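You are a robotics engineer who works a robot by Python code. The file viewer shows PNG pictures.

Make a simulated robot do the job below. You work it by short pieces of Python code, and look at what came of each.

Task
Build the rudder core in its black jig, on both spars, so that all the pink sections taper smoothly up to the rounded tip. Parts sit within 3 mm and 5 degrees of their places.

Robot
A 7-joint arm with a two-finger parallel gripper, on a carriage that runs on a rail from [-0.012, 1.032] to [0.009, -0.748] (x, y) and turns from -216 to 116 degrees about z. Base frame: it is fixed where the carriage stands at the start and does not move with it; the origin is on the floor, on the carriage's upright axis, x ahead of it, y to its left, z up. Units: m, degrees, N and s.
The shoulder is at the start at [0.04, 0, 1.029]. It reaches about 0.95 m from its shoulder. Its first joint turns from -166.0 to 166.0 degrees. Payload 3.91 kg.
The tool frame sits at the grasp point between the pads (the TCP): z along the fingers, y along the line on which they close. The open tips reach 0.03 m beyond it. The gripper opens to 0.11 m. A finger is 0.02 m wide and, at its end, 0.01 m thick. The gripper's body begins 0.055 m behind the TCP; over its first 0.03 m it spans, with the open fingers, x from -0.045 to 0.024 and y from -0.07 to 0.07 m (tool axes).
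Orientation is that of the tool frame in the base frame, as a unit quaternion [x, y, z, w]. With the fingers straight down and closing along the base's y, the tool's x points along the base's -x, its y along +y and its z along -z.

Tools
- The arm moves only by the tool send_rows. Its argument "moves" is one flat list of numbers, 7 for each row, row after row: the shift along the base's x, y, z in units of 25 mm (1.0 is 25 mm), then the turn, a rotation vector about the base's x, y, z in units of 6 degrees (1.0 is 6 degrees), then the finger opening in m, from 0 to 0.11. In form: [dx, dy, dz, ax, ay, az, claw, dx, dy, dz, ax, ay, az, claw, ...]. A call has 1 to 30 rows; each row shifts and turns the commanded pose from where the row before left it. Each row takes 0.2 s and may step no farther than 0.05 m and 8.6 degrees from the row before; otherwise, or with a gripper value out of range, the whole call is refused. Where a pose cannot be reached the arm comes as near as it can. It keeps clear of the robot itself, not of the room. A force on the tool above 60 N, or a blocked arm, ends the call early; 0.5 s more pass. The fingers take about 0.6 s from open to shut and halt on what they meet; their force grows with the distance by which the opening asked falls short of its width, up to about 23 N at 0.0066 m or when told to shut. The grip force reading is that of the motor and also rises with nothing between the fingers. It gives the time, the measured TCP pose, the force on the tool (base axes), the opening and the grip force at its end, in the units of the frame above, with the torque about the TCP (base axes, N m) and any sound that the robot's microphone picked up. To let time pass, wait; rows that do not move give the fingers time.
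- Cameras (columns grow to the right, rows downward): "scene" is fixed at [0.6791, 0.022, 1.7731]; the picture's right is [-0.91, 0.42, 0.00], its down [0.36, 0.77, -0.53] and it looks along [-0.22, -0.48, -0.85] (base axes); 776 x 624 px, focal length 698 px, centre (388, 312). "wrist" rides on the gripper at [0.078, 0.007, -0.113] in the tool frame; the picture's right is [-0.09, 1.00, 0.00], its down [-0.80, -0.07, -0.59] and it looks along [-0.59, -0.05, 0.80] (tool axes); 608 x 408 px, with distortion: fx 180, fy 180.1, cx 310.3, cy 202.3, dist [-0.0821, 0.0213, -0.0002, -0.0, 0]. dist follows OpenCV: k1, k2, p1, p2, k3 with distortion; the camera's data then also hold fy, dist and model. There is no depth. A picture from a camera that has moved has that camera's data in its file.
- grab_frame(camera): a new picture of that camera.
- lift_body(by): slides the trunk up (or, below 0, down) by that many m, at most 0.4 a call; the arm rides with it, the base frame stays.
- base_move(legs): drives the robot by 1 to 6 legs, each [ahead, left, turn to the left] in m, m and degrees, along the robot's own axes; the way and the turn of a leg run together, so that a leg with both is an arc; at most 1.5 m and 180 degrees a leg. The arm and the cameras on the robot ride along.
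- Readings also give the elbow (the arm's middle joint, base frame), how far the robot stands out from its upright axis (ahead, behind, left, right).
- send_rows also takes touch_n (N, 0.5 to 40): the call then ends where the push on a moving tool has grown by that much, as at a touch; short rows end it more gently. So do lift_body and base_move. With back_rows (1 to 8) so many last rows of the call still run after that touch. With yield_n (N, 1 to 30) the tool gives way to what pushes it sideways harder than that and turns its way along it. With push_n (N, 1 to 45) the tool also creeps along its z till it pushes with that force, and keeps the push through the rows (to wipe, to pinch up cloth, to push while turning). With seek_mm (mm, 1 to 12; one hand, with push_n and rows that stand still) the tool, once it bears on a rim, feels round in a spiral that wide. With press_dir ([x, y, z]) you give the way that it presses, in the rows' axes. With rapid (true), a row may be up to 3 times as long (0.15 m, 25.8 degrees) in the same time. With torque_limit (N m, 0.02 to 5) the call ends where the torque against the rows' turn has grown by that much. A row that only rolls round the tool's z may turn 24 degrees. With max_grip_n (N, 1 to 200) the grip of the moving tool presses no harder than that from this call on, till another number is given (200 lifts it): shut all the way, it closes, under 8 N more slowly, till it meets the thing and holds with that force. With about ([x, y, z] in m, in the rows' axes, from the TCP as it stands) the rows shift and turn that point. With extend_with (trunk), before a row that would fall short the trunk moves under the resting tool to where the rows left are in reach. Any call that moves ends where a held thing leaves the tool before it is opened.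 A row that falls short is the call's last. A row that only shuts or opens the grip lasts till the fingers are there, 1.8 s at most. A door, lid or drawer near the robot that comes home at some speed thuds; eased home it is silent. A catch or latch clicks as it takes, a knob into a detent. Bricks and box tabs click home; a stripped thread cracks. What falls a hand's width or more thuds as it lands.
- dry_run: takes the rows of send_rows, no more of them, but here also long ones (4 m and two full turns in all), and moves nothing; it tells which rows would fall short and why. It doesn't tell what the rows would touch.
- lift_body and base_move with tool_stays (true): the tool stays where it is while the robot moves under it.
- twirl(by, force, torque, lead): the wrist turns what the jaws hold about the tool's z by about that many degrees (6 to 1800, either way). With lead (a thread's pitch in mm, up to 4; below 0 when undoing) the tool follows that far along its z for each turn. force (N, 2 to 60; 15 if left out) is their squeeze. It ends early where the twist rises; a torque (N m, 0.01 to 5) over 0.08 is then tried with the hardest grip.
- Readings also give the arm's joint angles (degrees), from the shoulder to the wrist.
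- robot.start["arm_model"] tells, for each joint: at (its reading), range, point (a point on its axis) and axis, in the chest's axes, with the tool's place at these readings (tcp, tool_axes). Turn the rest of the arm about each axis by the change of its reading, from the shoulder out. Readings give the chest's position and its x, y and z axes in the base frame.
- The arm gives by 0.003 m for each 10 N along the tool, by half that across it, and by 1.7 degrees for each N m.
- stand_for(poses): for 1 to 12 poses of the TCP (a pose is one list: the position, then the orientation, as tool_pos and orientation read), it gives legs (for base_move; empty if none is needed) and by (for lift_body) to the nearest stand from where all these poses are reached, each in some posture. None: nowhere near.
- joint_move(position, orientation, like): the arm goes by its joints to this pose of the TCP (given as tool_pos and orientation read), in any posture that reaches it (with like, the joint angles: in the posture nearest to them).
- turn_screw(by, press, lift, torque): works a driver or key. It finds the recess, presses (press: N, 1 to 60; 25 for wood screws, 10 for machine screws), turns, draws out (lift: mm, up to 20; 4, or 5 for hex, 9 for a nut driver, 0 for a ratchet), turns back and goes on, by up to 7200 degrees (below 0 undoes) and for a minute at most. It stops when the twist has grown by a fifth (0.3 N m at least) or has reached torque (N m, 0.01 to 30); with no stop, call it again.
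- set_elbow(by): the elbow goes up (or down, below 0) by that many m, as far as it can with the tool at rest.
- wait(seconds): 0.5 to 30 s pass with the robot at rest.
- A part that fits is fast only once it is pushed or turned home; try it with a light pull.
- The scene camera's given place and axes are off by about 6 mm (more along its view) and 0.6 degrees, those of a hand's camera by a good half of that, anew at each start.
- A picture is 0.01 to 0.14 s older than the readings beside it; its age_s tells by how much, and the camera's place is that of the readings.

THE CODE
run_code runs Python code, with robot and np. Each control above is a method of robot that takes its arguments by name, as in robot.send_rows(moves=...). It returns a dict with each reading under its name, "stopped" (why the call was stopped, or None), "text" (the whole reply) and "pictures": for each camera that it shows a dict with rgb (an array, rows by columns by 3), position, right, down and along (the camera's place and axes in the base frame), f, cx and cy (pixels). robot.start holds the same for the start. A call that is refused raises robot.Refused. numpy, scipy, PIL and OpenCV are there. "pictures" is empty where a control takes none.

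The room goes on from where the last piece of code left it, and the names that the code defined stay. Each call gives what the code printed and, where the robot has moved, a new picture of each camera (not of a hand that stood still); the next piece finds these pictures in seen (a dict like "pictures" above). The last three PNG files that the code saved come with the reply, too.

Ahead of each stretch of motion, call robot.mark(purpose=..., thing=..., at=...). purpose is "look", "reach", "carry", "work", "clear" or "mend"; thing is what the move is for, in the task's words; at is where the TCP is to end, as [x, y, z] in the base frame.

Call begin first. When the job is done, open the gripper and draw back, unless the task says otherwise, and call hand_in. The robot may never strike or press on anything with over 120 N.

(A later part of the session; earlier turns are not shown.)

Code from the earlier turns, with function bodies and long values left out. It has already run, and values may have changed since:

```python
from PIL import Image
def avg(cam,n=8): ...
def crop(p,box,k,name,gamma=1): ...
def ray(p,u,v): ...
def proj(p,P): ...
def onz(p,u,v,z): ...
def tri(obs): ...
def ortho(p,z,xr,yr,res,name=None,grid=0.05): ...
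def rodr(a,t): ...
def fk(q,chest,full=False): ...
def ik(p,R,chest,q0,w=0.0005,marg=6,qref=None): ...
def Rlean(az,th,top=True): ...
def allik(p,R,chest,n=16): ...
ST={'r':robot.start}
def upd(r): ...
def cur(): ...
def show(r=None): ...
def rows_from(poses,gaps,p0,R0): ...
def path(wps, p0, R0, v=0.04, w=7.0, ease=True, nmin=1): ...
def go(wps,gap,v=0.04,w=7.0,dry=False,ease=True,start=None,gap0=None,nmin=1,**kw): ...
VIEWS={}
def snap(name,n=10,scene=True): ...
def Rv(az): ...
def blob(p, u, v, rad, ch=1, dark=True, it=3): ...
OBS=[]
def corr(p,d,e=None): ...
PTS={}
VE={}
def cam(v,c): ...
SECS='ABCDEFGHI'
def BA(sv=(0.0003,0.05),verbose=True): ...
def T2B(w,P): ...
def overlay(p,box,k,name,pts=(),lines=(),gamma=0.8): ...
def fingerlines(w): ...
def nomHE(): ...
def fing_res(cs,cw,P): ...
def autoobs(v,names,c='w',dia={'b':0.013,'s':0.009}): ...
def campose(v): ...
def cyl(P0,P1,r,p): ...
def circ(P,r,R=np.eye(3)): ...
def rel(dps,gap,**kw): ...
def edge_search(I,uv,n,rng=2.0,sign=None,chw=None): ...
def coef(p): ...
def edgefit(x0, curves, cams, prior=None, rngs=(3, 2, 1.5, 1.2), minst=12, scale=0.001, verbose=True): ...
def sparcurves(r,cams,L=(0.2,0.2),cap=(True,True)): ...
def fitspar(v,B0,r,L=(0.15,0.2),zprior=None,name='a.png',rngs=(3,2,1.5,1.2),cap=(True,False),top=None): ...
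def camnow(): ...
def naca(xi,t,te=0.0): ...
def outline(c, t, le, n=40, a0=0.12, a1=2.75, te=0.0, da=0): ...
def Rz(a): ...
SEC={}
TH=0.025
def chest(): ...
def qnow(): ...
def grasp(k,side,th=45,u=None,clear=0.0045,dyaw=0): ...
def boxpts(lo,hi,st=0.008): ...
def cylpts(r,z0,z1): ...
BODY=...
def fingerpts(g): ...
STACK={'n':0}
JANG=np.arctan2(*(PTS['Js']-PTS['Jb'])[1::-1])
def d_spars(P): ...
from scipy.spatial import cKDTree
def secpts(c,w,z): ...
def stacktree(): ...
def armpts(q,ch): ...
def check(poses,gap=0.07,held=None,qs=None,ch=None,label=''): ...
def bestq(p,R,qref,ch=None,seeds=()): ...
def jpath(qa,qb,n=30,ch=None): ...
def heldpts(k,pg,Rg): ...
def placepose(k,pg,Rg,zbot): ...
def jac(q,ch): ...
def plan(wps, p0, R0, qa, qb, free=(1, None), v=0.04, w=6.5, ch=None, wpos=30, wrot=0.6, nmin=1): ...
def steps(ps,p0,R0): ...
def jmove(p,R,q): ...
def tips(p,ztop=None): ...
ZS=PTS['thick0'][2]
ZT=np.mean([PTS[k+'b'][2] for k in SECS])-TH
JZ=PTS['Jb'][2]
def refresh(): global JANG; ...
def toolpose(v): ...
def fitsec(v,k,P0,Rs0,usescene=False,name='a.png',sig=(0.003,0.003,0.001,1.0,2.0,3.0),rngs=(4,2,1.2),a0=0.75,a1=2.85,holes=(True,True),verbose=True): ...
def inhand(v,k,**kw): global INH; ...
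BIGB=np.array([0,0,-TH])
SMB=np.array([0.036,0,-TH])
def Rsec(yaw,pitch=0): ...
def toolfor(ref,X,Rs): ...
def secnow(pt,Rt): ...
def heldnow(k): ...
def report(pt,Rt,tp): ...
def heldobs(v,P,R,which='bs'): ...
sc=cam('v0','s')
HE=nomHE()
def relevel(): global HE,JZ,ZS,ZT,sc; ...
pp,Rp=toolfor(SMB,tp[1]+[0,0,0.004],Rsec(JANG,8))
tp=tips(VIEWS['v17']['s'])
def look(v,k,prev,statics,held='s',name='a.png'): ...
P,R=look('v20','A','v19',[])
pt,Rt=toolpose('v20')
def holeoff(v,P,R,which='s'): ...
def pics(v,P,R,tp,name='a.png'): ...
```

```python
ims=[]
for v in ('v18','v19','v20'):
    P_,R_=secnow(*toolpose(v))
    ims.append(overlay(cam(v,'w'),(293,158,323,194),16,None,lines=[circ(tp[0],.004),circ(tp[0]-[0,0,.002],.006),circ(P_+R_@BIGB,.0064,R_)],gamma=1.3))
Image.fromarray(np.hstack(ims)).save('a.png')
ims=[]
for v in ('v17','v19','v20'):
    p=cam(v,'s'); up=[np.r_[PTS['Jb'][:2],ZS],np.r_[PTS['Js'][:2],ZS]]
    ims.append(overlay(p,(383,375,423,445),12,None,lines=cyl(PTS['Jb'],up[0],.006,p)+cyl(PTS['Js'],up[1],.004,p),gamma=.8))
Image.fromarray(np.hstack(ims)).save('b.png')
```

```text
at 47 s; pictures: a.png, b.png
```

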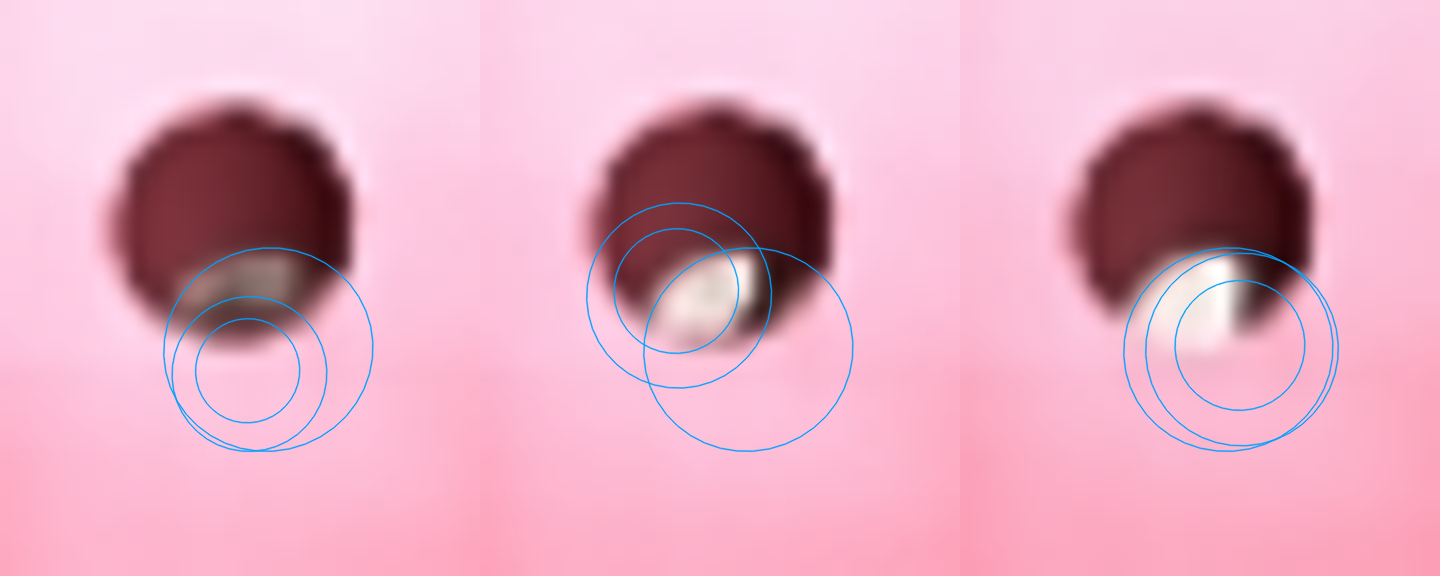

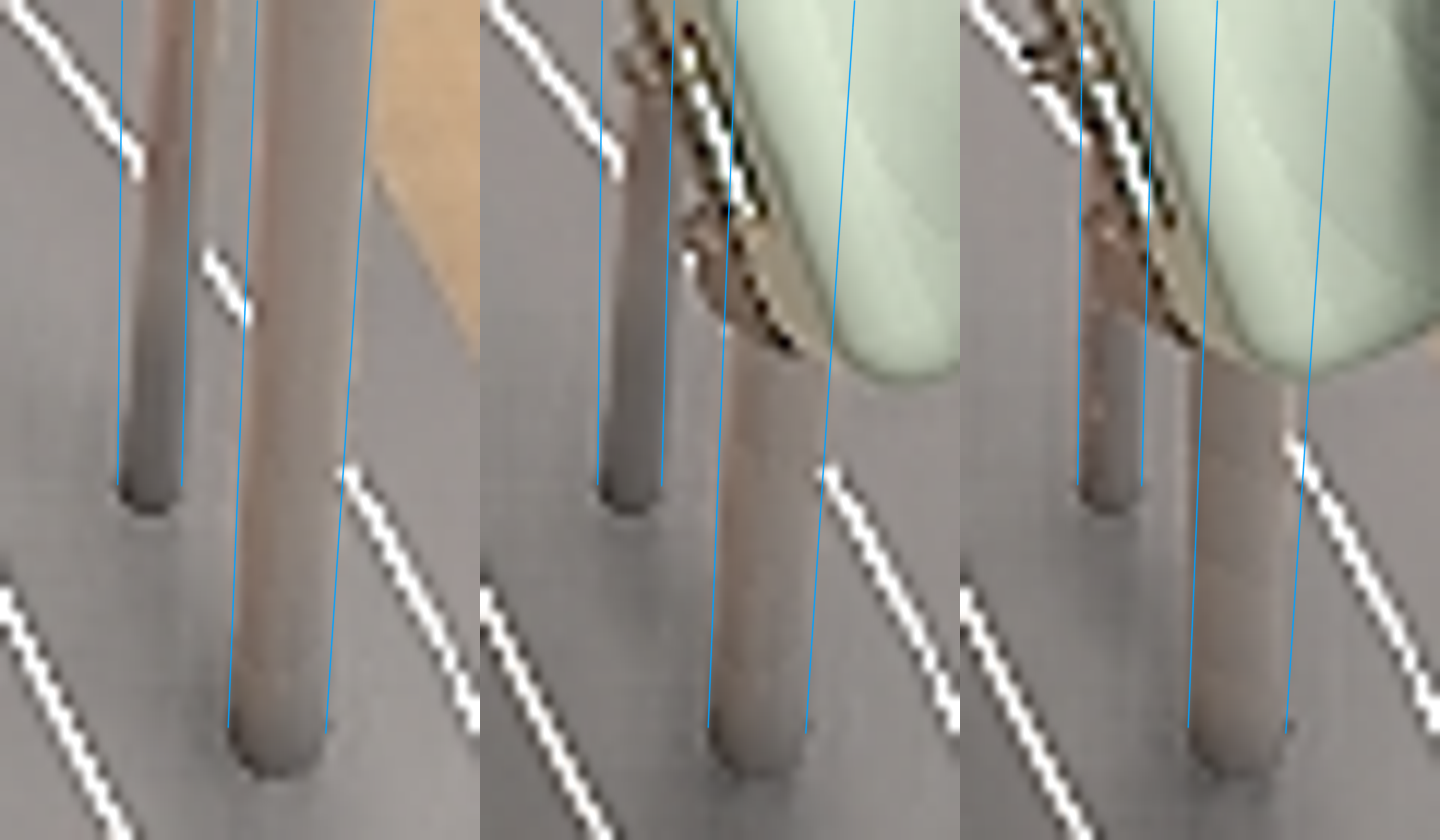

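```python
pt,Rt=toolpose('v20'); P,R=secnow(pt,Rt)
pp,Rp=toolfor(SMB,P+R@SMB+[0,0,0.0003],Rsec(JANG,11))
go([(pp,Rp)],0.0,start=(pt,Rt),v=0.002,w=1.5)
P,R=look('v21','A','v20',[]); pt,Rt=toolpose('v21'); report(pt,Rt,tp); holeoff('v21',P,R)
def holepics(vs,tp):
    ims=[]
    for v in vs:
        P_,R_=secnow(*toolpose(v)); u=proj(cam(v,'w'),P_)[0].round().astype(int)
        ims.append(overlay(cam(v,'w'),(int(u[0]-15),int(u[1]-14),int(u[0]+15),int(u[1]+22)),14,None,lines=[circ(tp[0],.004),circ(tp[0]-[0,0,.002],.006),circ(P_+R_@BIGB,.0064,R_)],gamma=1.3))
        p=cam(v,'s'); up=[np.r_[PTS['Jb'][:2],ZS],np.r_[PTS['Js'][:2],ZS]]
        ims.append(overlay(p,(383,373,423,445),7,None,lines=cyl(PTS['Jb'],up[0],.006,p)+cyl(PTS['Js'],up[1],.004,p),gamma=.8))
    Image.fromarray(np.hstack(ims)).save('a.png')
holepics(['v20','v21'],tp)
```

```text
stop: None | t 48.1 pos [0.4953, -0.2995, 1.0852] q [0.682, -0.669, 0.216, 0.201] F [-0.1, -0.6, 0.1] T [0.02, -0.01, 0.0] gap 0.0448 grip 13.9 
   J [-30.2, 30.4, 7.1, 92.5, -31.7, 80.7, -41.9] elbow [0.235, -0.3838, 1.4172]
    {"joints allow a turn about the tool's z of": [290.0, -140.0]}
 corr mm [-0.02 -0.01  0.01] deg [-0.03 -0.11  0.01] grow [0.09 0.  ]
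big-tip [ 1.3 -0.1  3.8] small-tip [ 5.4 -3.8 -2.9] yaw 0.1 pitch 10.7 roll 0.2
scene says [[-0.6 -1.   0. ]]
at 48 s; pictures: scene, wrist, a.png
```

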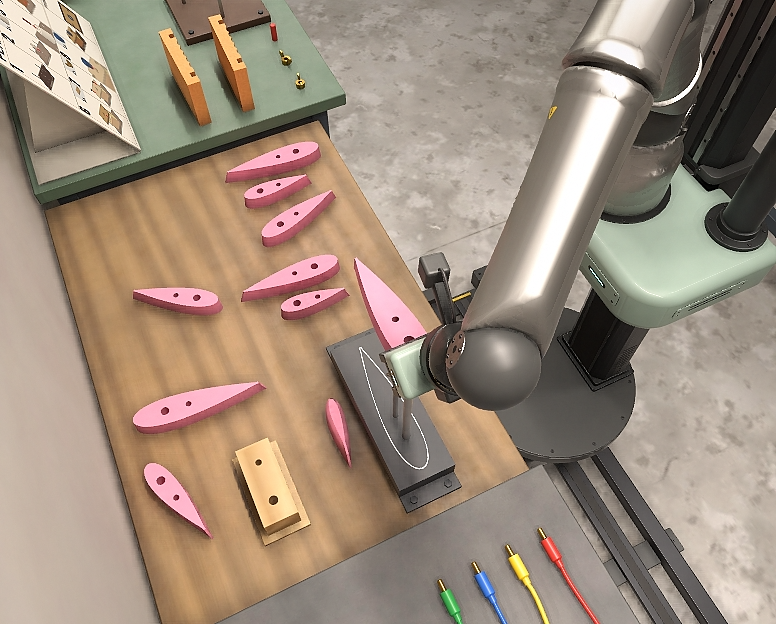

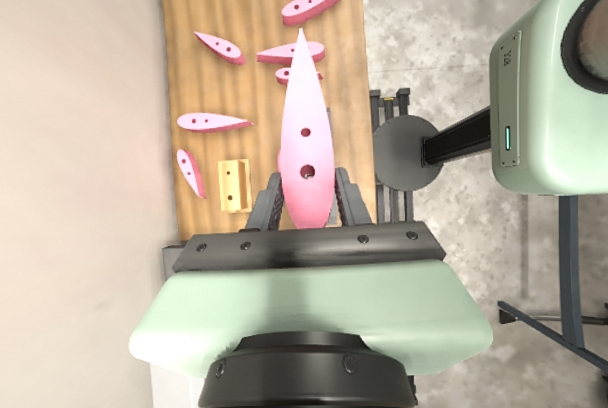

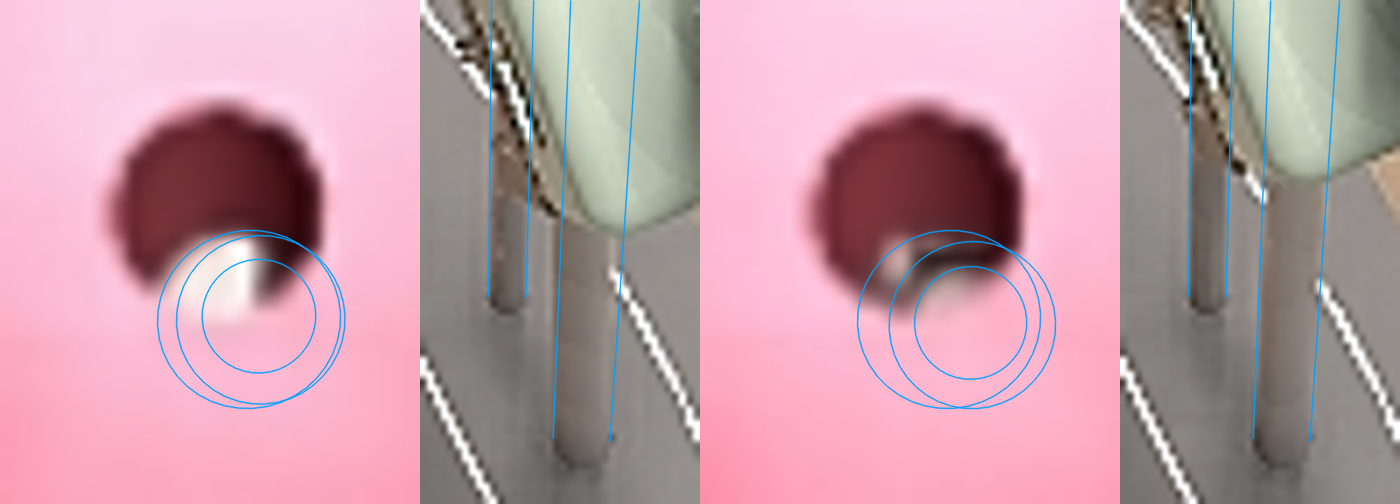

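```python
pt,Rt=toolpose('v21'); P,R=secnow(pt,Rt); s0=P+R@SMB
sx=s0+[-.0007,.0008,0]
wps=[toolfor(SMB,sx+[0,0,dz],Rsec(JANG,pi)) for dz,pi in ((0,9.5),(-.0003,7),(-.001,4.5),(-.002,2),(-.004,0))]
ps=wps+[toolfor(SMB,sx+[0,0,dz],Rsec(JANG,0)) for dz in np.arange(-.008,-.037,-.0047)]
def runposes(ps,gap,start,**kw):
    r=upd(robot.send_rows(moves=rows_from(ps,[gap]*len(ps),*start),**kw)); show(r); return r
runposes(ps,0.0,(pt,Rt),touch_n=5)
P,R=look('v22','A','v21',[]); pt,Rt=toolpose('v22')
jig=lambda z=None: np.array([np.r_[PTS['Jb'][:2],JZ if z is None else z],np.r_[PTS['Js'][:2],JZ if z is None else z]])
report(pt,Rt,jig()); pics('v22',P,R,tp)
```

```text
stop: None | t 51.0 pos [0.4952, -0.2925, 1.0388] q [0.658, -0.65, 0.274, 0.265] F [0.6, -0.1, 0.6] T [0.0, -0.02, 0.02] gap 0.0448 grip 13.9 
   J [-34.8, 38.7, 5.1, 90.5, -36.8, 84.7, -36.0] elbow [0.2637, -0.3449, 1.3791]
    {"joints allow a turn about the tool's z of": [290.0, -150.0]}
 corr mm [-0.27 -0.05  0.31] deg [-0.    0.06  0.03] grow [0.02 0.  ]
big-tip [ -1.    0.7 212.3] small-tip [ -1.3   0.6 212.1] yaw -0.4 pitch 0.3 roll -0.2
at 51 s; pictures: scene, wrist, a.png
```

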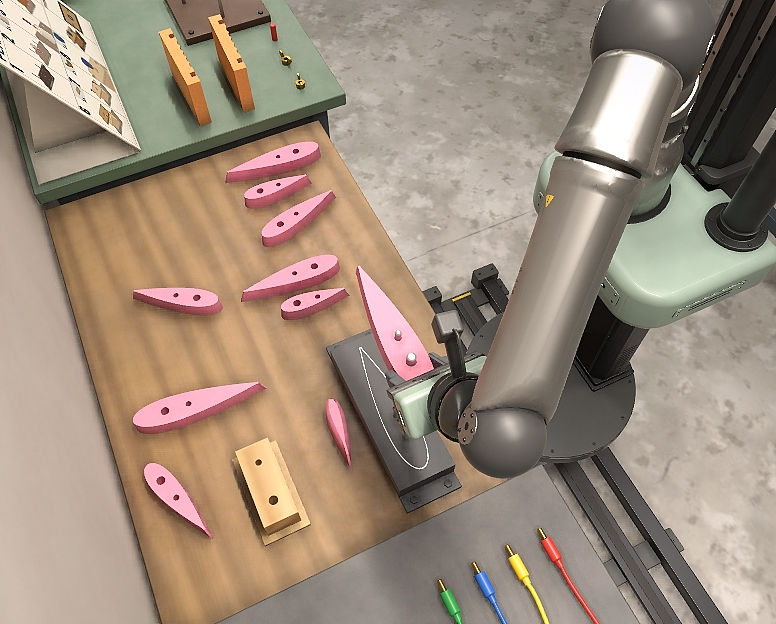

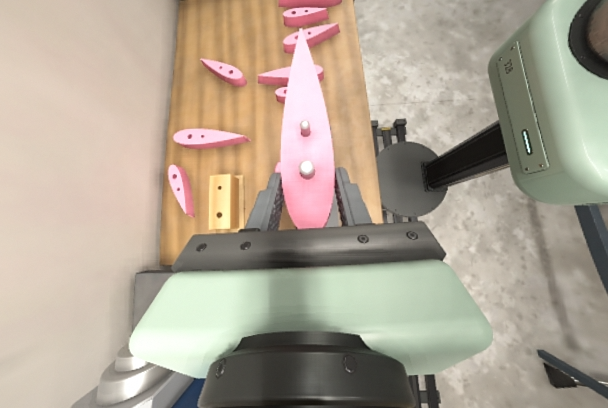

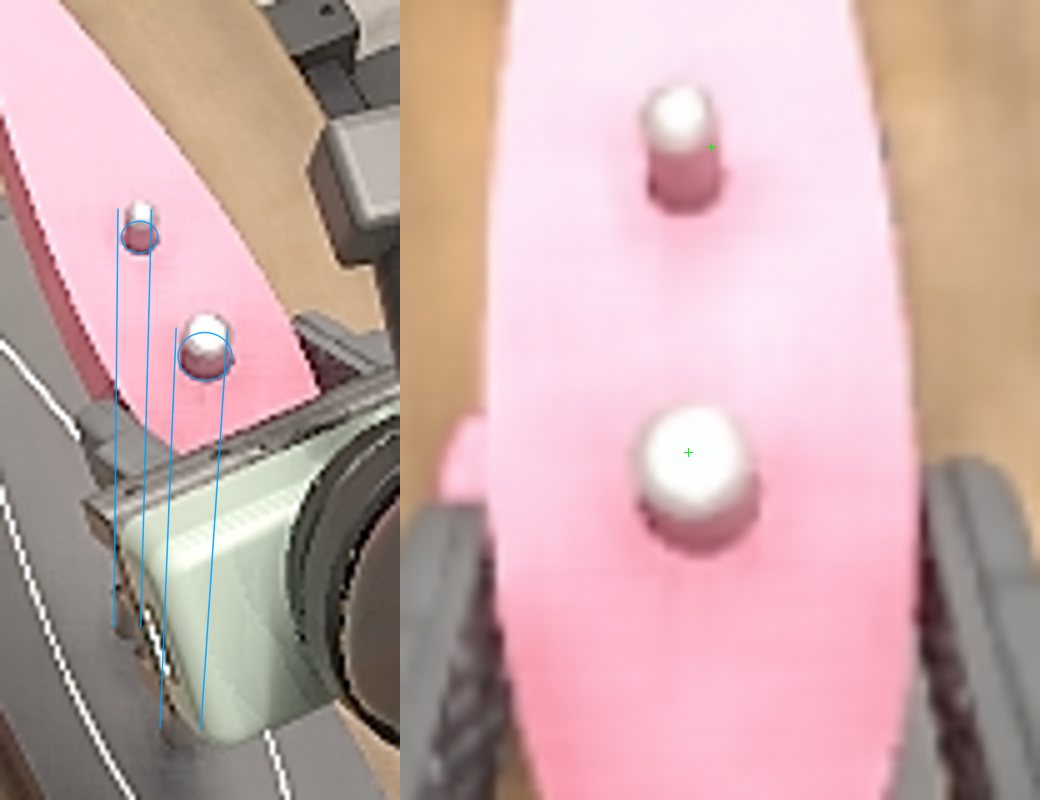

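```python
print('grey table corner',tri([(sc,540,463.5),(cam('v3','w'),1335/3-.3,545/3-.3)]))
pp,Rp=toolfor(BIGB,np.r_[PTS['Jb'][:2],JZ+0.02],Rsec(JANG,0))
o,Q=check(path([(pp-[0,0,.02],Rp)],pt,Rt,v=0.02),0.047)
go([(pp,Rp)],0.0,start=(pt,Rt),v=0.02)
P,R=look('v23','A','v22',[]); pt,Rt=toolpose('v23'); report(pt,Rt,jig()); pics('v23',P,R,tp)
```

```text
grey table corner (array([ 0.3483, -0.1912,  0.8159]), [array([-0.2,  0.3]), array([ 0.2, -0. ])])
 min: body,fing,held,arm to core | zbody zheld zarm | -xmax ymin -ikerr
   [ 0.026  0.006  0.006  0.076  0.832  0.798  0.916 -0.569 -0.322 -0.   ] [ 6 10 10 10 10 10 10 10 10  1] n 11 J end [-36.  61.   3.  88. -41.  69. -24.]
stop: None | t 53.3 pos [0.4965, -0.2945, 0.846] q [0.658, -0.647, 0.278, 0.265] F [-3.5, 0.1, 1.2] T [0.01, 0.09, -0.12] gap 0.0448 grip 13.2 
   J [-35.2, 58.7, 4.4, 88.8, -41.1, 70.3, -24.6] elbow [0.3258, -0.3025, 1.2717]
    {"joints allow a turn about the tool's z of": [270.0, -160.0]}
 corr mm [-0.02 -0.06  0.34] deg [-0.1   0.11 -0.01] grow [-0.04  0.  ]
big-tip [-0.4 -1.5 21.4] small-tip [-0.5 -1.6 21.3] yaw -0.2 pitch 0.0 roll -0.1
at 53 s; pictures: scene, wrist, a.png
```

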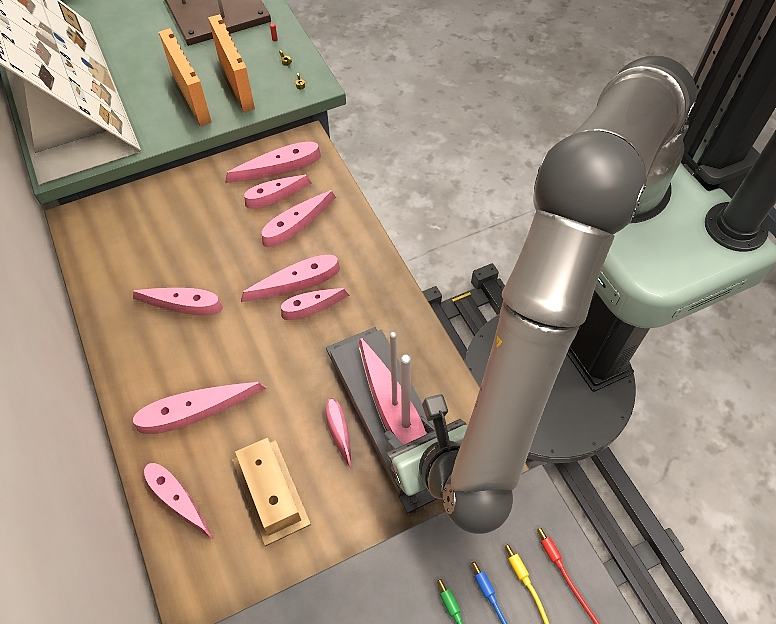

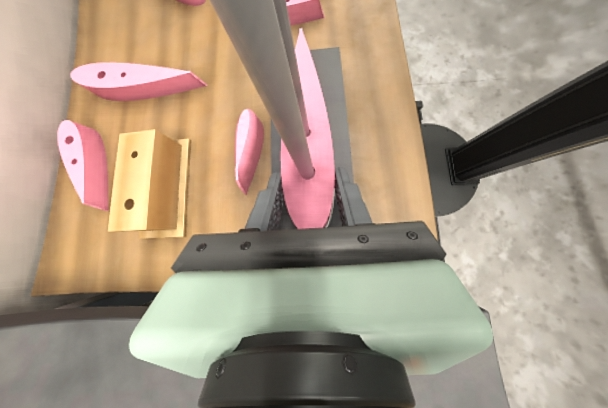

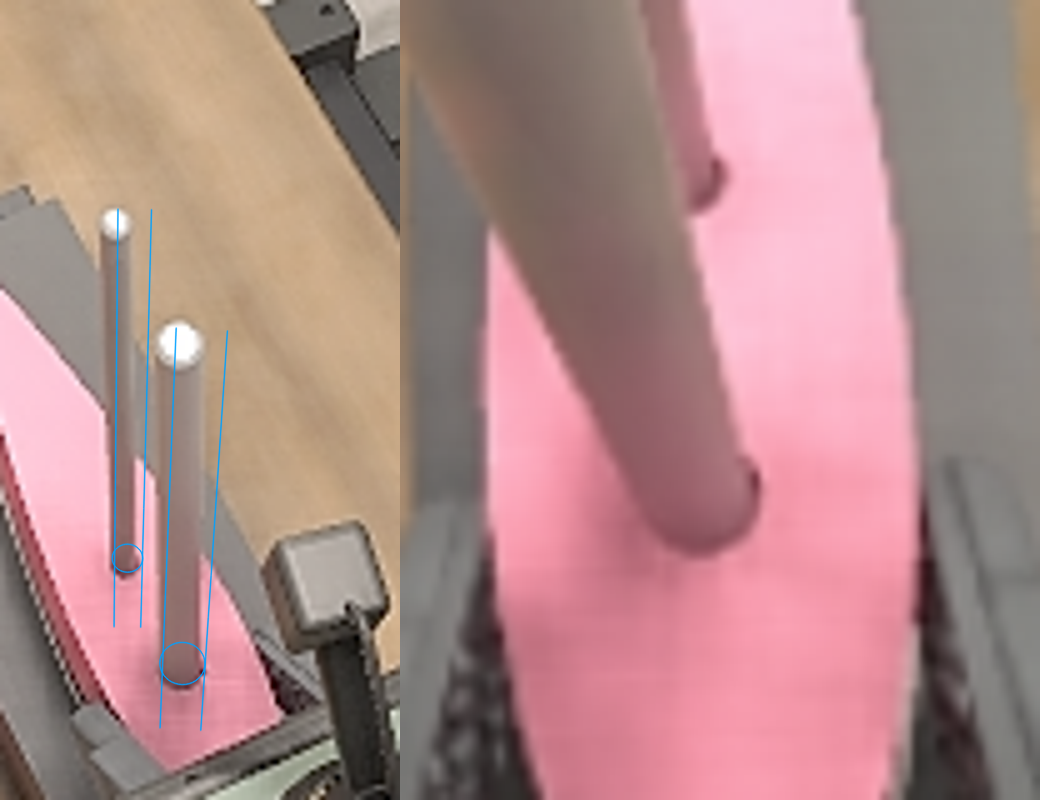

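```python
print((tips(VIEWS['v23']['s'])-jig(ZS))*1000)
rel([(-.0008,0,-.004),(-.0008,0,-.005),(0,0,-.005),(0,0,-.004),(0,0,-.003),(0,0,-.002),(0,0,-.002)],0.0,touch_n=6)
P,R=look('v24','A','v23',[]); pt,Rt=toolpose('v24'); report(pt,Rt,jig()); pics('v24',P,R,tp)
print((tips(VIEWS['v24']['s'])-jig(ZS))*1000)
```

```text
[[6.2939 1.3018 0.    ]
 [5.6191 1.5497 0.    ]]
stop: stopped in row 7: the force on the tool changed by as much as was asked; the commanded pose now lies on the row's line, as far along as the tool got | t 55.2 pos [0.4944, -0.2937, 0.8275] q [0.659, -0.647, 0.278, 0.266] F [-0.2, 0.3, 0.1] T [0.03, 0.02, -0.01] gap 0.0448 grip 14.2 
   J [-35.6, 61.1, 4.1, 88.0, -41.4, 69.2, -23.6] elbow [0.3273, -0.2958, 1.2613]
    {"joints allow a turn about the tool's z of": [260.0, -160.0], 'stopped in row 7': "the force on the tool changed by as much as was asked; the commanded pose now lies on the row's line, as far along as the tool got"}
 corr mm [ 0.04  0.09 -0.22] deg [-0.13 -0.18 -0.01] grow [-0.04  0.  ]
big-tip [-1.6  0.   1.2] small-tip [-1.6 -0.   1.3] yaw 0.0 pitch -0.3 roll -0.3
[[-0.8018  0.8047  0.    ]
 [-0.5256  2.5714  0.    ]]
at 55 s; pictures: scene, wrist, a.png
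```

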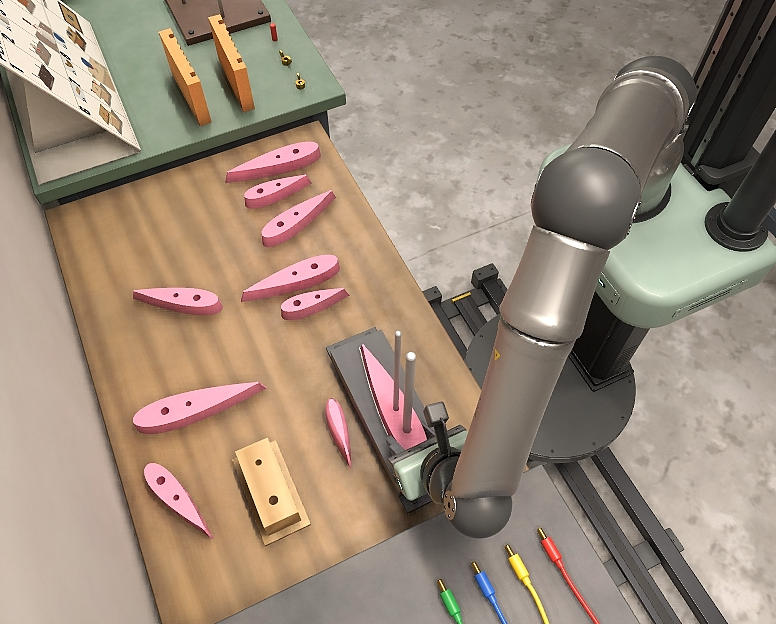

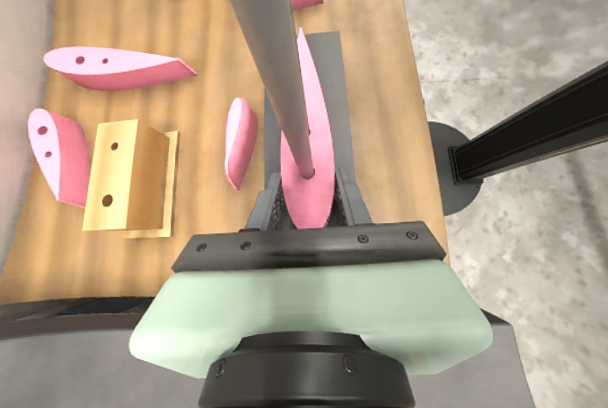

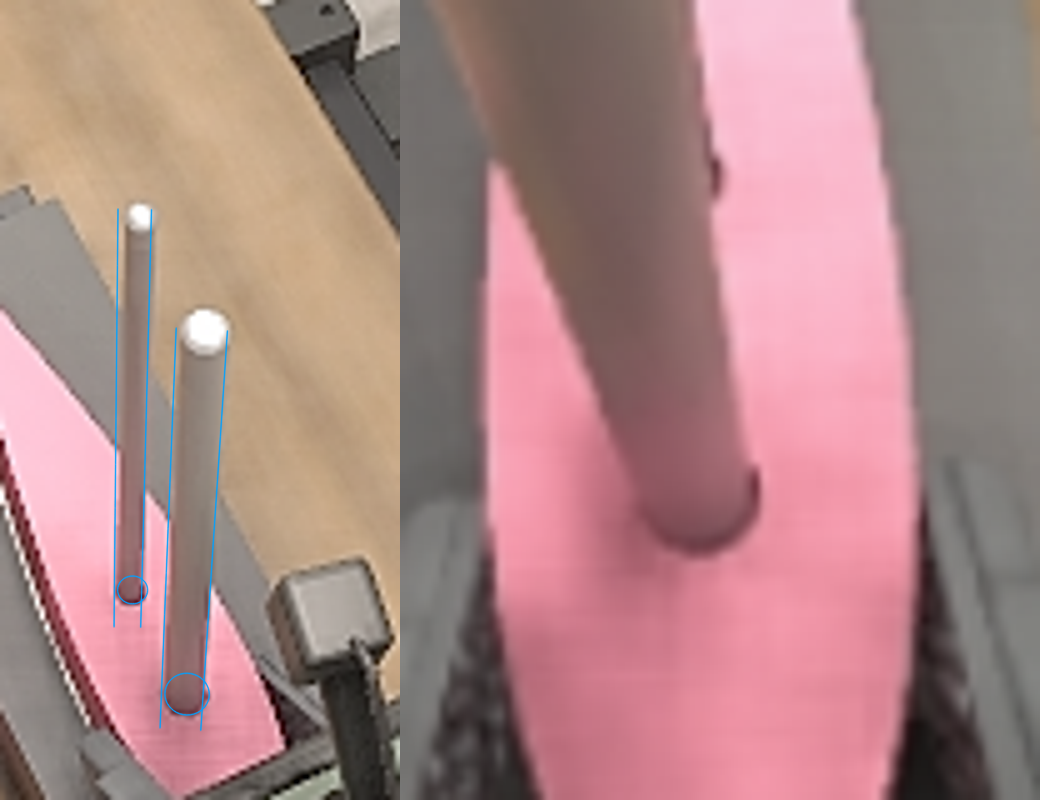

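```python
STACK['n']=1
def plen(ps): return sum(np.linalg.norm(ps[i+1][0]-ps[i][0]) for i in range(len(ps)-1))
import io, contextlib
def quiet(f,*a,**k):
    with contextlib.redirect_stdout(io.StringIO()): return f(*a,**k)
def lvec(az): return np.array([np.cos(np.radians(az)),np.sin(np.radians(az)),0])
def azof(R): return np.degrees(np.arctan2(-R[1,2],-R[0,2]))%360
pg,Rg,az=grasp('B','TE',u=0.030); pre=pg+0.015*lvec(az)+[0,0,0.035]
az0=azof(Rt); res=[]
for via in [(0.50,-0.26,1.0),(0.50,-0.27,1.07),(0.55,-0.26,1.0),(0.58,-0.27,1.02),(0.60,-0.29,1.05),(0.62,-0.3,1.0),(0.55,-0.3,1.09),(0.64,-0.33,1.04)]:
  for dz in (0,20):
    Rl=Rlean(az0+dz,45 if dz==0 else 40)
    ps1=path([(pt+0.03*lvec(az0)+[0,0,0.05],Rt),(via,Rl)],pt,Rt); o1,Q=quiet(check,ps1,0.066)
    qb,e=bestq(pre,Rg,Q[-1],seeds=[np.array([-20,70,-28,91,-25,-24,-125.])])
    ps2,qs=jpath(Q[-1],qb); o2,_=quiet(check,ps2,0.066,qs=qs)
    print(via,dz,o1[2:,:4].min(0).round(3),o2[:,:8].min(0).round(3),round(plen(ps1)+plen(ps2),2),qb.round())
```

```text
(0.5, -0.26, 1.0) 0 [0.059 0.034 0.034 0.121] [ 0.006  0.     0.     0.013  0.833  0.798  0.916 -0.797] 0.58 [  13.   62.   21.   91. -142.   23.  -48.]
(0.5, -0.26, 1.0) 20 [0.055 0.02  0.02  0.122] [ 0.     0.001  0.001  0.006  0.833  0.798  0.916 -0.784] 0.57 [  13.   62.   21.   91. -141.   23.  -48.]
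(0.5, -0.27, 1.07) 0 [0.06  0.03  0.03  0.124] [ 0.02   0.     0.     0.029  0.833  0.798  0.916 -0.804] 0.69 [  13.   62.   21.   91. -141.   23.  -48.]
(0.5, -0.27, 1.07) 20 [0.057 0.017 0.017 0.126] [ 0.009  0.     0.     0.024  0.833  0.798  0.916 -0.791] 0.68 [  14.   62.   21.   91. -141.   24.  -48.]
(0.55, -0.26, 1.0) 0 [0.06  0.021 0.021 0.12 ] [ 0.032  0.023  0.023  0.024  0.833  0.798  0.916 -0.81 ] 0.57 [  13.   62.   21.   91. -141.   23.  -48.]
(0.55, -0.26, 1.0) 20 [0.046 0.014 0.014 0.122] [ 0.016  0.021  0.021 -0.     0.833  0.793  0.916 -0.777] 0.55 [ -21.   64.  -27.   91.  -27.  -18. -128.]
(0.58, -0.27, 1.02) 0 [0.057 0.016 0.016 0.117] [ 0.049  0.038  0.038  0.035  0.833  0.798  0.916 -0.82 ] 0.61 [  14.   62.   21.   91. -141.   24.  -48.]
(0.58, -0.27, 1.02) 20 [0.041 0.012 0.012 0.119] [ 0.032  0.039  0.039  0.009  0.833  0.795  0.916 -0.777] 0.57 [ -20.   64.  -27.   91.  -26.  -18. -129.]
(0.6, -0.29, 1.05) 0 [0.057 0.013 0.013 0.117] [ 0.065  0.05   0.05   0.047  0.833  0.798  0.916 -0.827] 0.65 [  14.   62.   21.   91. -141.   24.  -49.]
(0.6, -0.29, 1.05) 20 [0.042 0.006 0.006 0.118] [ 0.039  0.051  0.051  0.019  0.833  0.798  0.916 -0.777] 0.61 [ -20.   63.  -26.   91.  -25.  -18. -131.]
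(0.62, -0.3, 1.0) 0 [0.051 0.011 0.011 0.113] [ 0.059  0.068  0.068  0.041  0.833  0.798  0.916 -0.827] 0.59 [  14.   62.   21.   91. -141.   24.  -48.]
(0.62, -0.3, 1.0) 20 [0.027 0.006 0.006 0.115] [ 0.044  0.065  0.065  0.012  0.833  0.794  0.916 -0.777] 0.54 [ -20.   64.  -27.   91.  -26.  -18. -129.]
(0.55, -0.3, 1.09) 0 [0.058 0.001 0.001 0.121] [ 0.043  0.019  0.019  0.045  0.833  0.798  0.916 -0.814] 0.7 [  14.   62.   21.   91. -141.   24.  -48.]
(0.55, -0.3, 1.09) 20 [0.056 0.    0.    0.122] [ 0.014  0.022  0.022  0.023  0.833  0.798  0.916 -0.777] 0.67 [ -20.   63.  -26.   91.  -25.  -18. -131.]
(0.64, -0.33, 1.04) 0 [0.046 0.008 0.008 0.113] [ 0.077  0.087  0.087  0.057  0.833  0.798  0.916 -0.834] 0.65 [  14.   62.   21.   91. -141.   24.  -49.]
(0.64, -0.33, 1.04) 20 [0.027 0.004 0.004 0.114] [ 0.056  0.082  0.082  0.026  0.833  0.798  0.916 -0.777] 0.6 [ -19.   63.  -26.   91.  -25.  -18. -131.]
at 55 s; pictures: none, as the robot has not moved
```

```python
LEFT=set('BCDEFGHI')|{'T'}
TIP=dict(b=np.array([0.580,-0.393,0.7577]),ang=np.radians(83))
def obstree(excl=()):
    L=[boxpts([.682,-.396,.757],[.734,-.27,.807]),boxpts([.448,-.505,.757],[.546,-.24,.793]),boxpts([.345,-.192,.79],[.9,0.1,.817],.015),boxpts([.29,-1.1,.76],[.9,-1.02,.795],.015),boxpts([.44,-1.2,.79],[.58,-1.04,.9],.015)]
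    for k in LEFT:
        if k in excl: continue
        if k=='T': L+= [secpts(.111,.0295,h)@Rz(TIP['ang']).T+TIP['b'] for h in (0,.02,.04)]
        else:
            S=SEC[k]; L+=[secpts(S['c']+.012*a,S['c']*S['t']+.002*a,-TH*a)@Rz(S['ang']).T+S['b'] for a in (0,.5,1)]
    return cKDTree(np.vstack(L))
def dobs(ps,gap,held=None,excl=()):
    t=obstree(excl); F=fingerpts(gap); o=[]
    for p,R in ps: o.append([t.query(X@R.T+p)[0].min() for X in (BODY,F,F if held is None else held)])
    o=np.array(o); print('   others: body,fing,held',o.min(0).round(3),o.argmin(0)); return o
wps=[(pt+0.035*lvec(az0)+[0,0,0.05],Rt),((0.55,-0.25,0.97),Rt),((0.62,-0.285,1.03),Rt)]
ps1=path(wps,pt,Rt); o1,Q=check(ps1,0.066); print(o1[:,1].round(3))
qb,e=bestq(pre,Rg,Q[-1],seeds=[np.array([14,62,21,91,-141,24,-48.])]); ps2,qs=jpath(Q[-1],qb); o2,_=check(ps2,0.066,qs=qs); dobs(ps2,0.066)
robot.mark(purpose='clear',thing='largest pink section',at=[0.62,-0.285,1.03])
rel([(0,0,0)],0.064)
go(wps,0.064,start=(pt,Rt))
snap('v25'); print((tips(VIEWS['v25']['s'])-jig(ZS))*1000)
qb,e=bestq(pre,Rg,qnow(),seeds=[qb]); ps2,qs=jpath(qnow(),qb); o2,_=check(ps2,0.066,qs=qs)
assert o2[:,:4].min()>0.03
robot.mark(purpose='reach',thing='second pink section',at=pg.tolist())
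jmove(pre,Rg,qb)
snap('v26')
```

```text
min: body,fing,held,arm to core | zbody zheld zarm | -xmax ymin -ikerr
   [ 0.042  0.011  0.011  0.09   0.85   0.815  0.933 -0.693 -0.314 -0.   ] [0 0 0 0 0 0 0 7 7 4] n 8 J end [-30.  55.   4.  60. -41.  93. -49.]
[0.011 0.036 0.036 0.031 0.035 0.046 0.062 0.07 ]
 min: body,fing,held,arm to core | zbody zheld zarm | -xmax ymin -ikerr
   [ 0.075  0.07   0.07   0.047  0.833  0.798  0.916 -0.834 -0.575  0.   ] [ 1  0  0 17 29 29 29 19 29  0] n 30 J end [  14.   62.   21.   91. -141.   24.  -49.]
   others: body,fing,held [0.049 0.021 0.021] [29 29 29]
stop: None | t 55.7 pos [0.4944, -0.2938, 0.8275] q [0.659, -0.647, 0.278, 0.266] F [-0.1, 0.1, 0.4] T [0.01, -0.01, 0.01] gap 0.0638 grip 0.0 
   J [-35.6, 61.1, 4.1, 88.0, -41.4, 69.2, -23.6] elbow [0.3273, -0.2958, 1.2613]
    {'mean force': [-0.42, 0.02, 0.36], "joints allow a turn about the tool's z of": [260.0, -160.0]}
stop: None | t 57.8 pos [0.6206, -0.2854, 1.0286] q [0.659, -0.646, 0.278, 0.267] F [-0.1, 0.2, 0.5] T [-0.02, 0.01, 0.02] gap 0.0638 grip 0.1 
   J [-30.5, 55.5, 3.9, 59.9, -40.3, 92.7, -49.0] elbow [0.3323, -0.3309, 1.2937]
    {"joints allow a turn about the tool's z of": [260.0, -130.0]}
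[[ 0.6606 -1.1358  0.    ]
 [-0.8205  1.5291  0.    ]]
 min: body,fing,held,arm to core | zbody zheld zarm | -xmax ymin -ikerr
   [ 0.075  0.07   0.07   0.048  0.833  0.798  0.916 -0.834 -0.575  0.   ] [ 1  0  0 17 29 29 29 19 29  0] n 30 J end [  14.   62.   21.   91. -141.   24.  -49.]
stop: None | t 60.6 pos [0.7443, -0.5046, 0.8279] q [0.923, -0.047, 0.382, 0.021] F [-0.2, -0.2, -0.2] T [-0.02, -0.02, 0.04] gap 0.0638 grip 0.0 
   J [13.7, 62.2, 20.9, 91.4, -141.0, 23.5, -48.2] elbow [0.3921, -0.57, 1.2541]
at 61 s; pictures: scene, wrist
```

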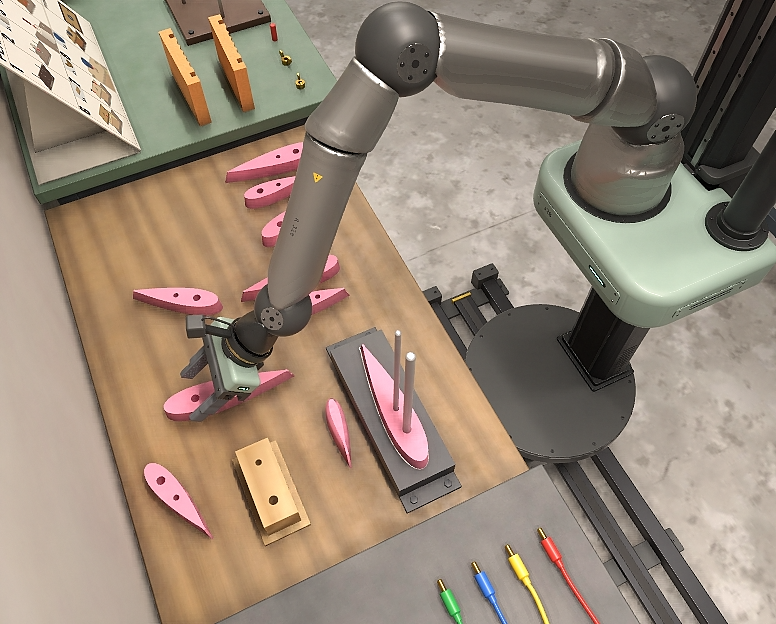

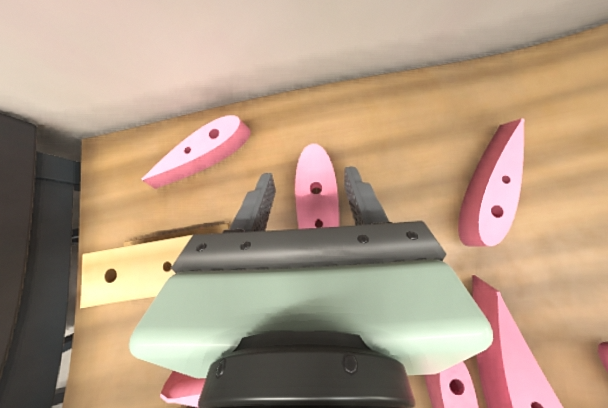

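```python
print(ST['r']['text'])
ims=[np.array(Image.fromarray(np.clip(VIEWS[v]['s']['rgb'],0,255).astype(np.uint8)).crop((110,270,370,560)).resize((520,580),Image.BICUBIC)) for v in ('v24','v25','v26')]
Image.fromarray(np.hstack(ims)).save('a.png')
print(np.array([np.r_[p,(fingerpts(.064)@R.T+p)[:,2].min()] for p,R in ps2])[::2].round(3))
w=cam('v26','w')
hb=blob(VIEWS['v26']['w'],316,188,8); hs=blob(VIEWS['v26']['w'],319,222,4.5); print(hb,hs)
print(onz(w,hb[0],hb[1],ZT+TH),SEC['B']['b'])
for n in ('Gb','Gs','Fb','Fs'): pass
autoobs('v26',['Gb','Gs','Fb','Fs'])
crop(VIEWS['v26']['w'],(240,120,390,240),8,'b.png')
```

```text
time_s: 60.6
tool_pos: [0.7443, -0.5046, 0.8279]
orientation: [0.923, -0.047, 0.382, 0.021]
contact_force: [-0.2, -0.2, -0.2]
torque: [-0.02, -0.02, 0.04]
finger_gap: 0.0638
grip_force: 0.0
joint angles: [13.7, 62.2, 20.9, 91.4, -141.0, 23.5, -48.2]
elbow: [0.3921, -0.57, 1.2541]
trunk travel left (down, up): [-0.554, 0.036]
robot x, y, heading: [0.0049, -0.5051, 0.2]
stands out: [0.77, 0.209, 1.746, 0.456]
chest position: [0.0056, -0.503, 1.109]
chest axes: [[1.0, 0.0032, 0.0], [-0.0032, 1.0, 0.0], [0.0, 0.0, 1.0]]
[[ 0.62  -0.287  1.029  1.001]
 [ 0.648 -0.319  1.019  0.989]
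 [ 0.673 -0.349  1.009  0.978]
 [ 0.697 -0.376  0.999  0.968]
 [ 0.718 -0.401  0.989  0.959]
 [ 0.736 -0.424  0.979  0.949]
 [ 0.752 -0.443  0.967  0.938]
 [ 0.765 -0.459  0.954  0.926]
 [ 0.775 -0.473  0.94   0.913]
 [ 0.781 -0.483  0.925  0.898]
 [ 0.784 -0.491  0.908  0.882]
 [ 0.782 -0.497  0.89   0.864]
 [ 0.777 -0.501  0.872  0.846]
 [ 0.767 -0.503  0.853  0.826]
 [ 0.753 -0.504  0.835  0.807]]
[314.8497 187.6547 118.461   58.4   ] [317.7845 220.6316  38.5114  29.9167]
[ 0.7619 -0.5105  0.7835] [ 0.8101 -0.5106  0.7836]
Gb [-1.27 -0.62]; Gs [-1.48 -0.38]; Fb [ 0.51 -0.27]; Fs [ 0.25 -0.45];
at 61 s; pictures: a.png, b.png
```

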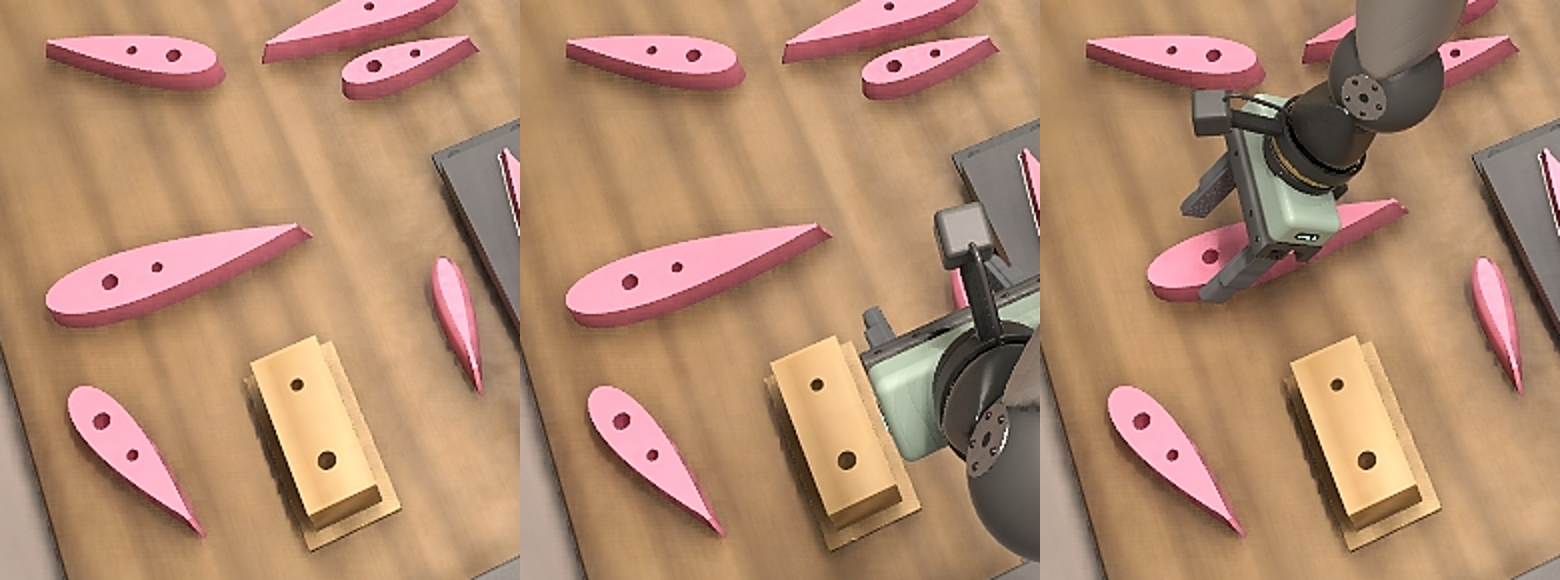

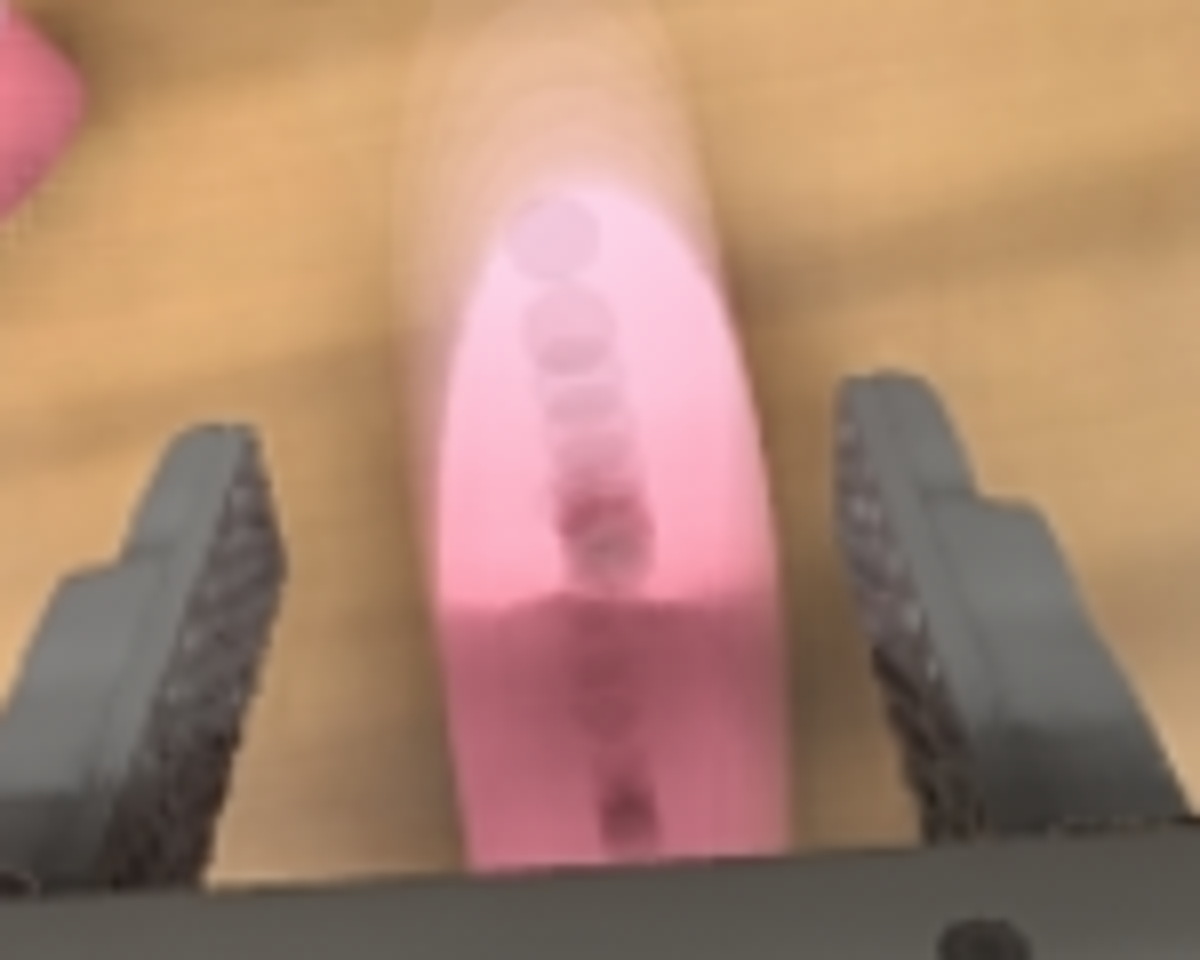

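```python
OBS[:]=[x for x in OBS if x[0]!='v26']
snap('v27'); print(VIEWS['v27']['w']['std'],VIEWS['v26']['w']['std'],VIEWS['v25']['w']['std'])
autoobs('v27',['Gb','Gs','Fb','Fs','Ds'])
sd=BA(sv=(0.0008,0.08),verbose=False)
def relevel():
    global sc,HE,ZS,ZT,JZ,JANG
    sc=cam('v0','s'); HE=nomHE(); ZS=PTS['thick0'][2]; ZT=np.mean([PTS[k+'b'][2] for k in SECS])-TH; JZ=PTS['Jb'][2]
    JANG=np.arctan2(*(PTS['Js']-PTS['Jb'])[1::-1])
    for k in SECS:
        if not SEC[k].get('moved'):
            b,s_=PTS[k+'b'],PTS[k+'s']; SEC[k].update(b=b.copy(),ang=np.arctan2(*(s_-b)[1::-1]))
relevel(); print(VE['v27'])
S=SEC['B']; w=cam('v27','w')
hb=blob(VIEWS['v27']['w'],316,188,8); b=onz(w,hb[0],hb[1],ZT+TH)
P,R=fitsec('v27','B',b,Rz(S['ang']),sig=(.005,.005,.0002,.1,.1,5),a0=0.15,a1=1.35,usescene=False)
S.update(b=P,ang=np.arctan2(R[1,0],R[0,0]),moved=True); print(P,np.degrees(S['ang']))
L=[]
for k in LEFT-{'T'}:
    S_=SEC[k]; L.append(S_['b']+outline(S_['c'],S_['t'],S_['le'],a0=0,a1=np.pi)@Rz(S_['ang']).T)
overlay(cam('v27','s'),(110,130,470,560),3,'b.png',lines=L,gamma=1);
```

```text
6.7256393 7.7647986 6.5639205
Gb [-1.27 -0.43]; Gs [-1.48 -0.22]; Fb [ 0.38 -0.24]; Fs [ 0.13 -0.35]; 
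[-0.     -0.0005 -0.0009 -0.0004  0.0002 -0.0005]
fit rms px 0.45 n 128
 corr mm [-1.6   0.1  -0.93] deg [0.   0.   0.21] grow [0.04 0.  ]
[ 0.7616 -0.5117  0.7827] 174.65622432369213
at 61 s; pictures: a.png, b.png
```

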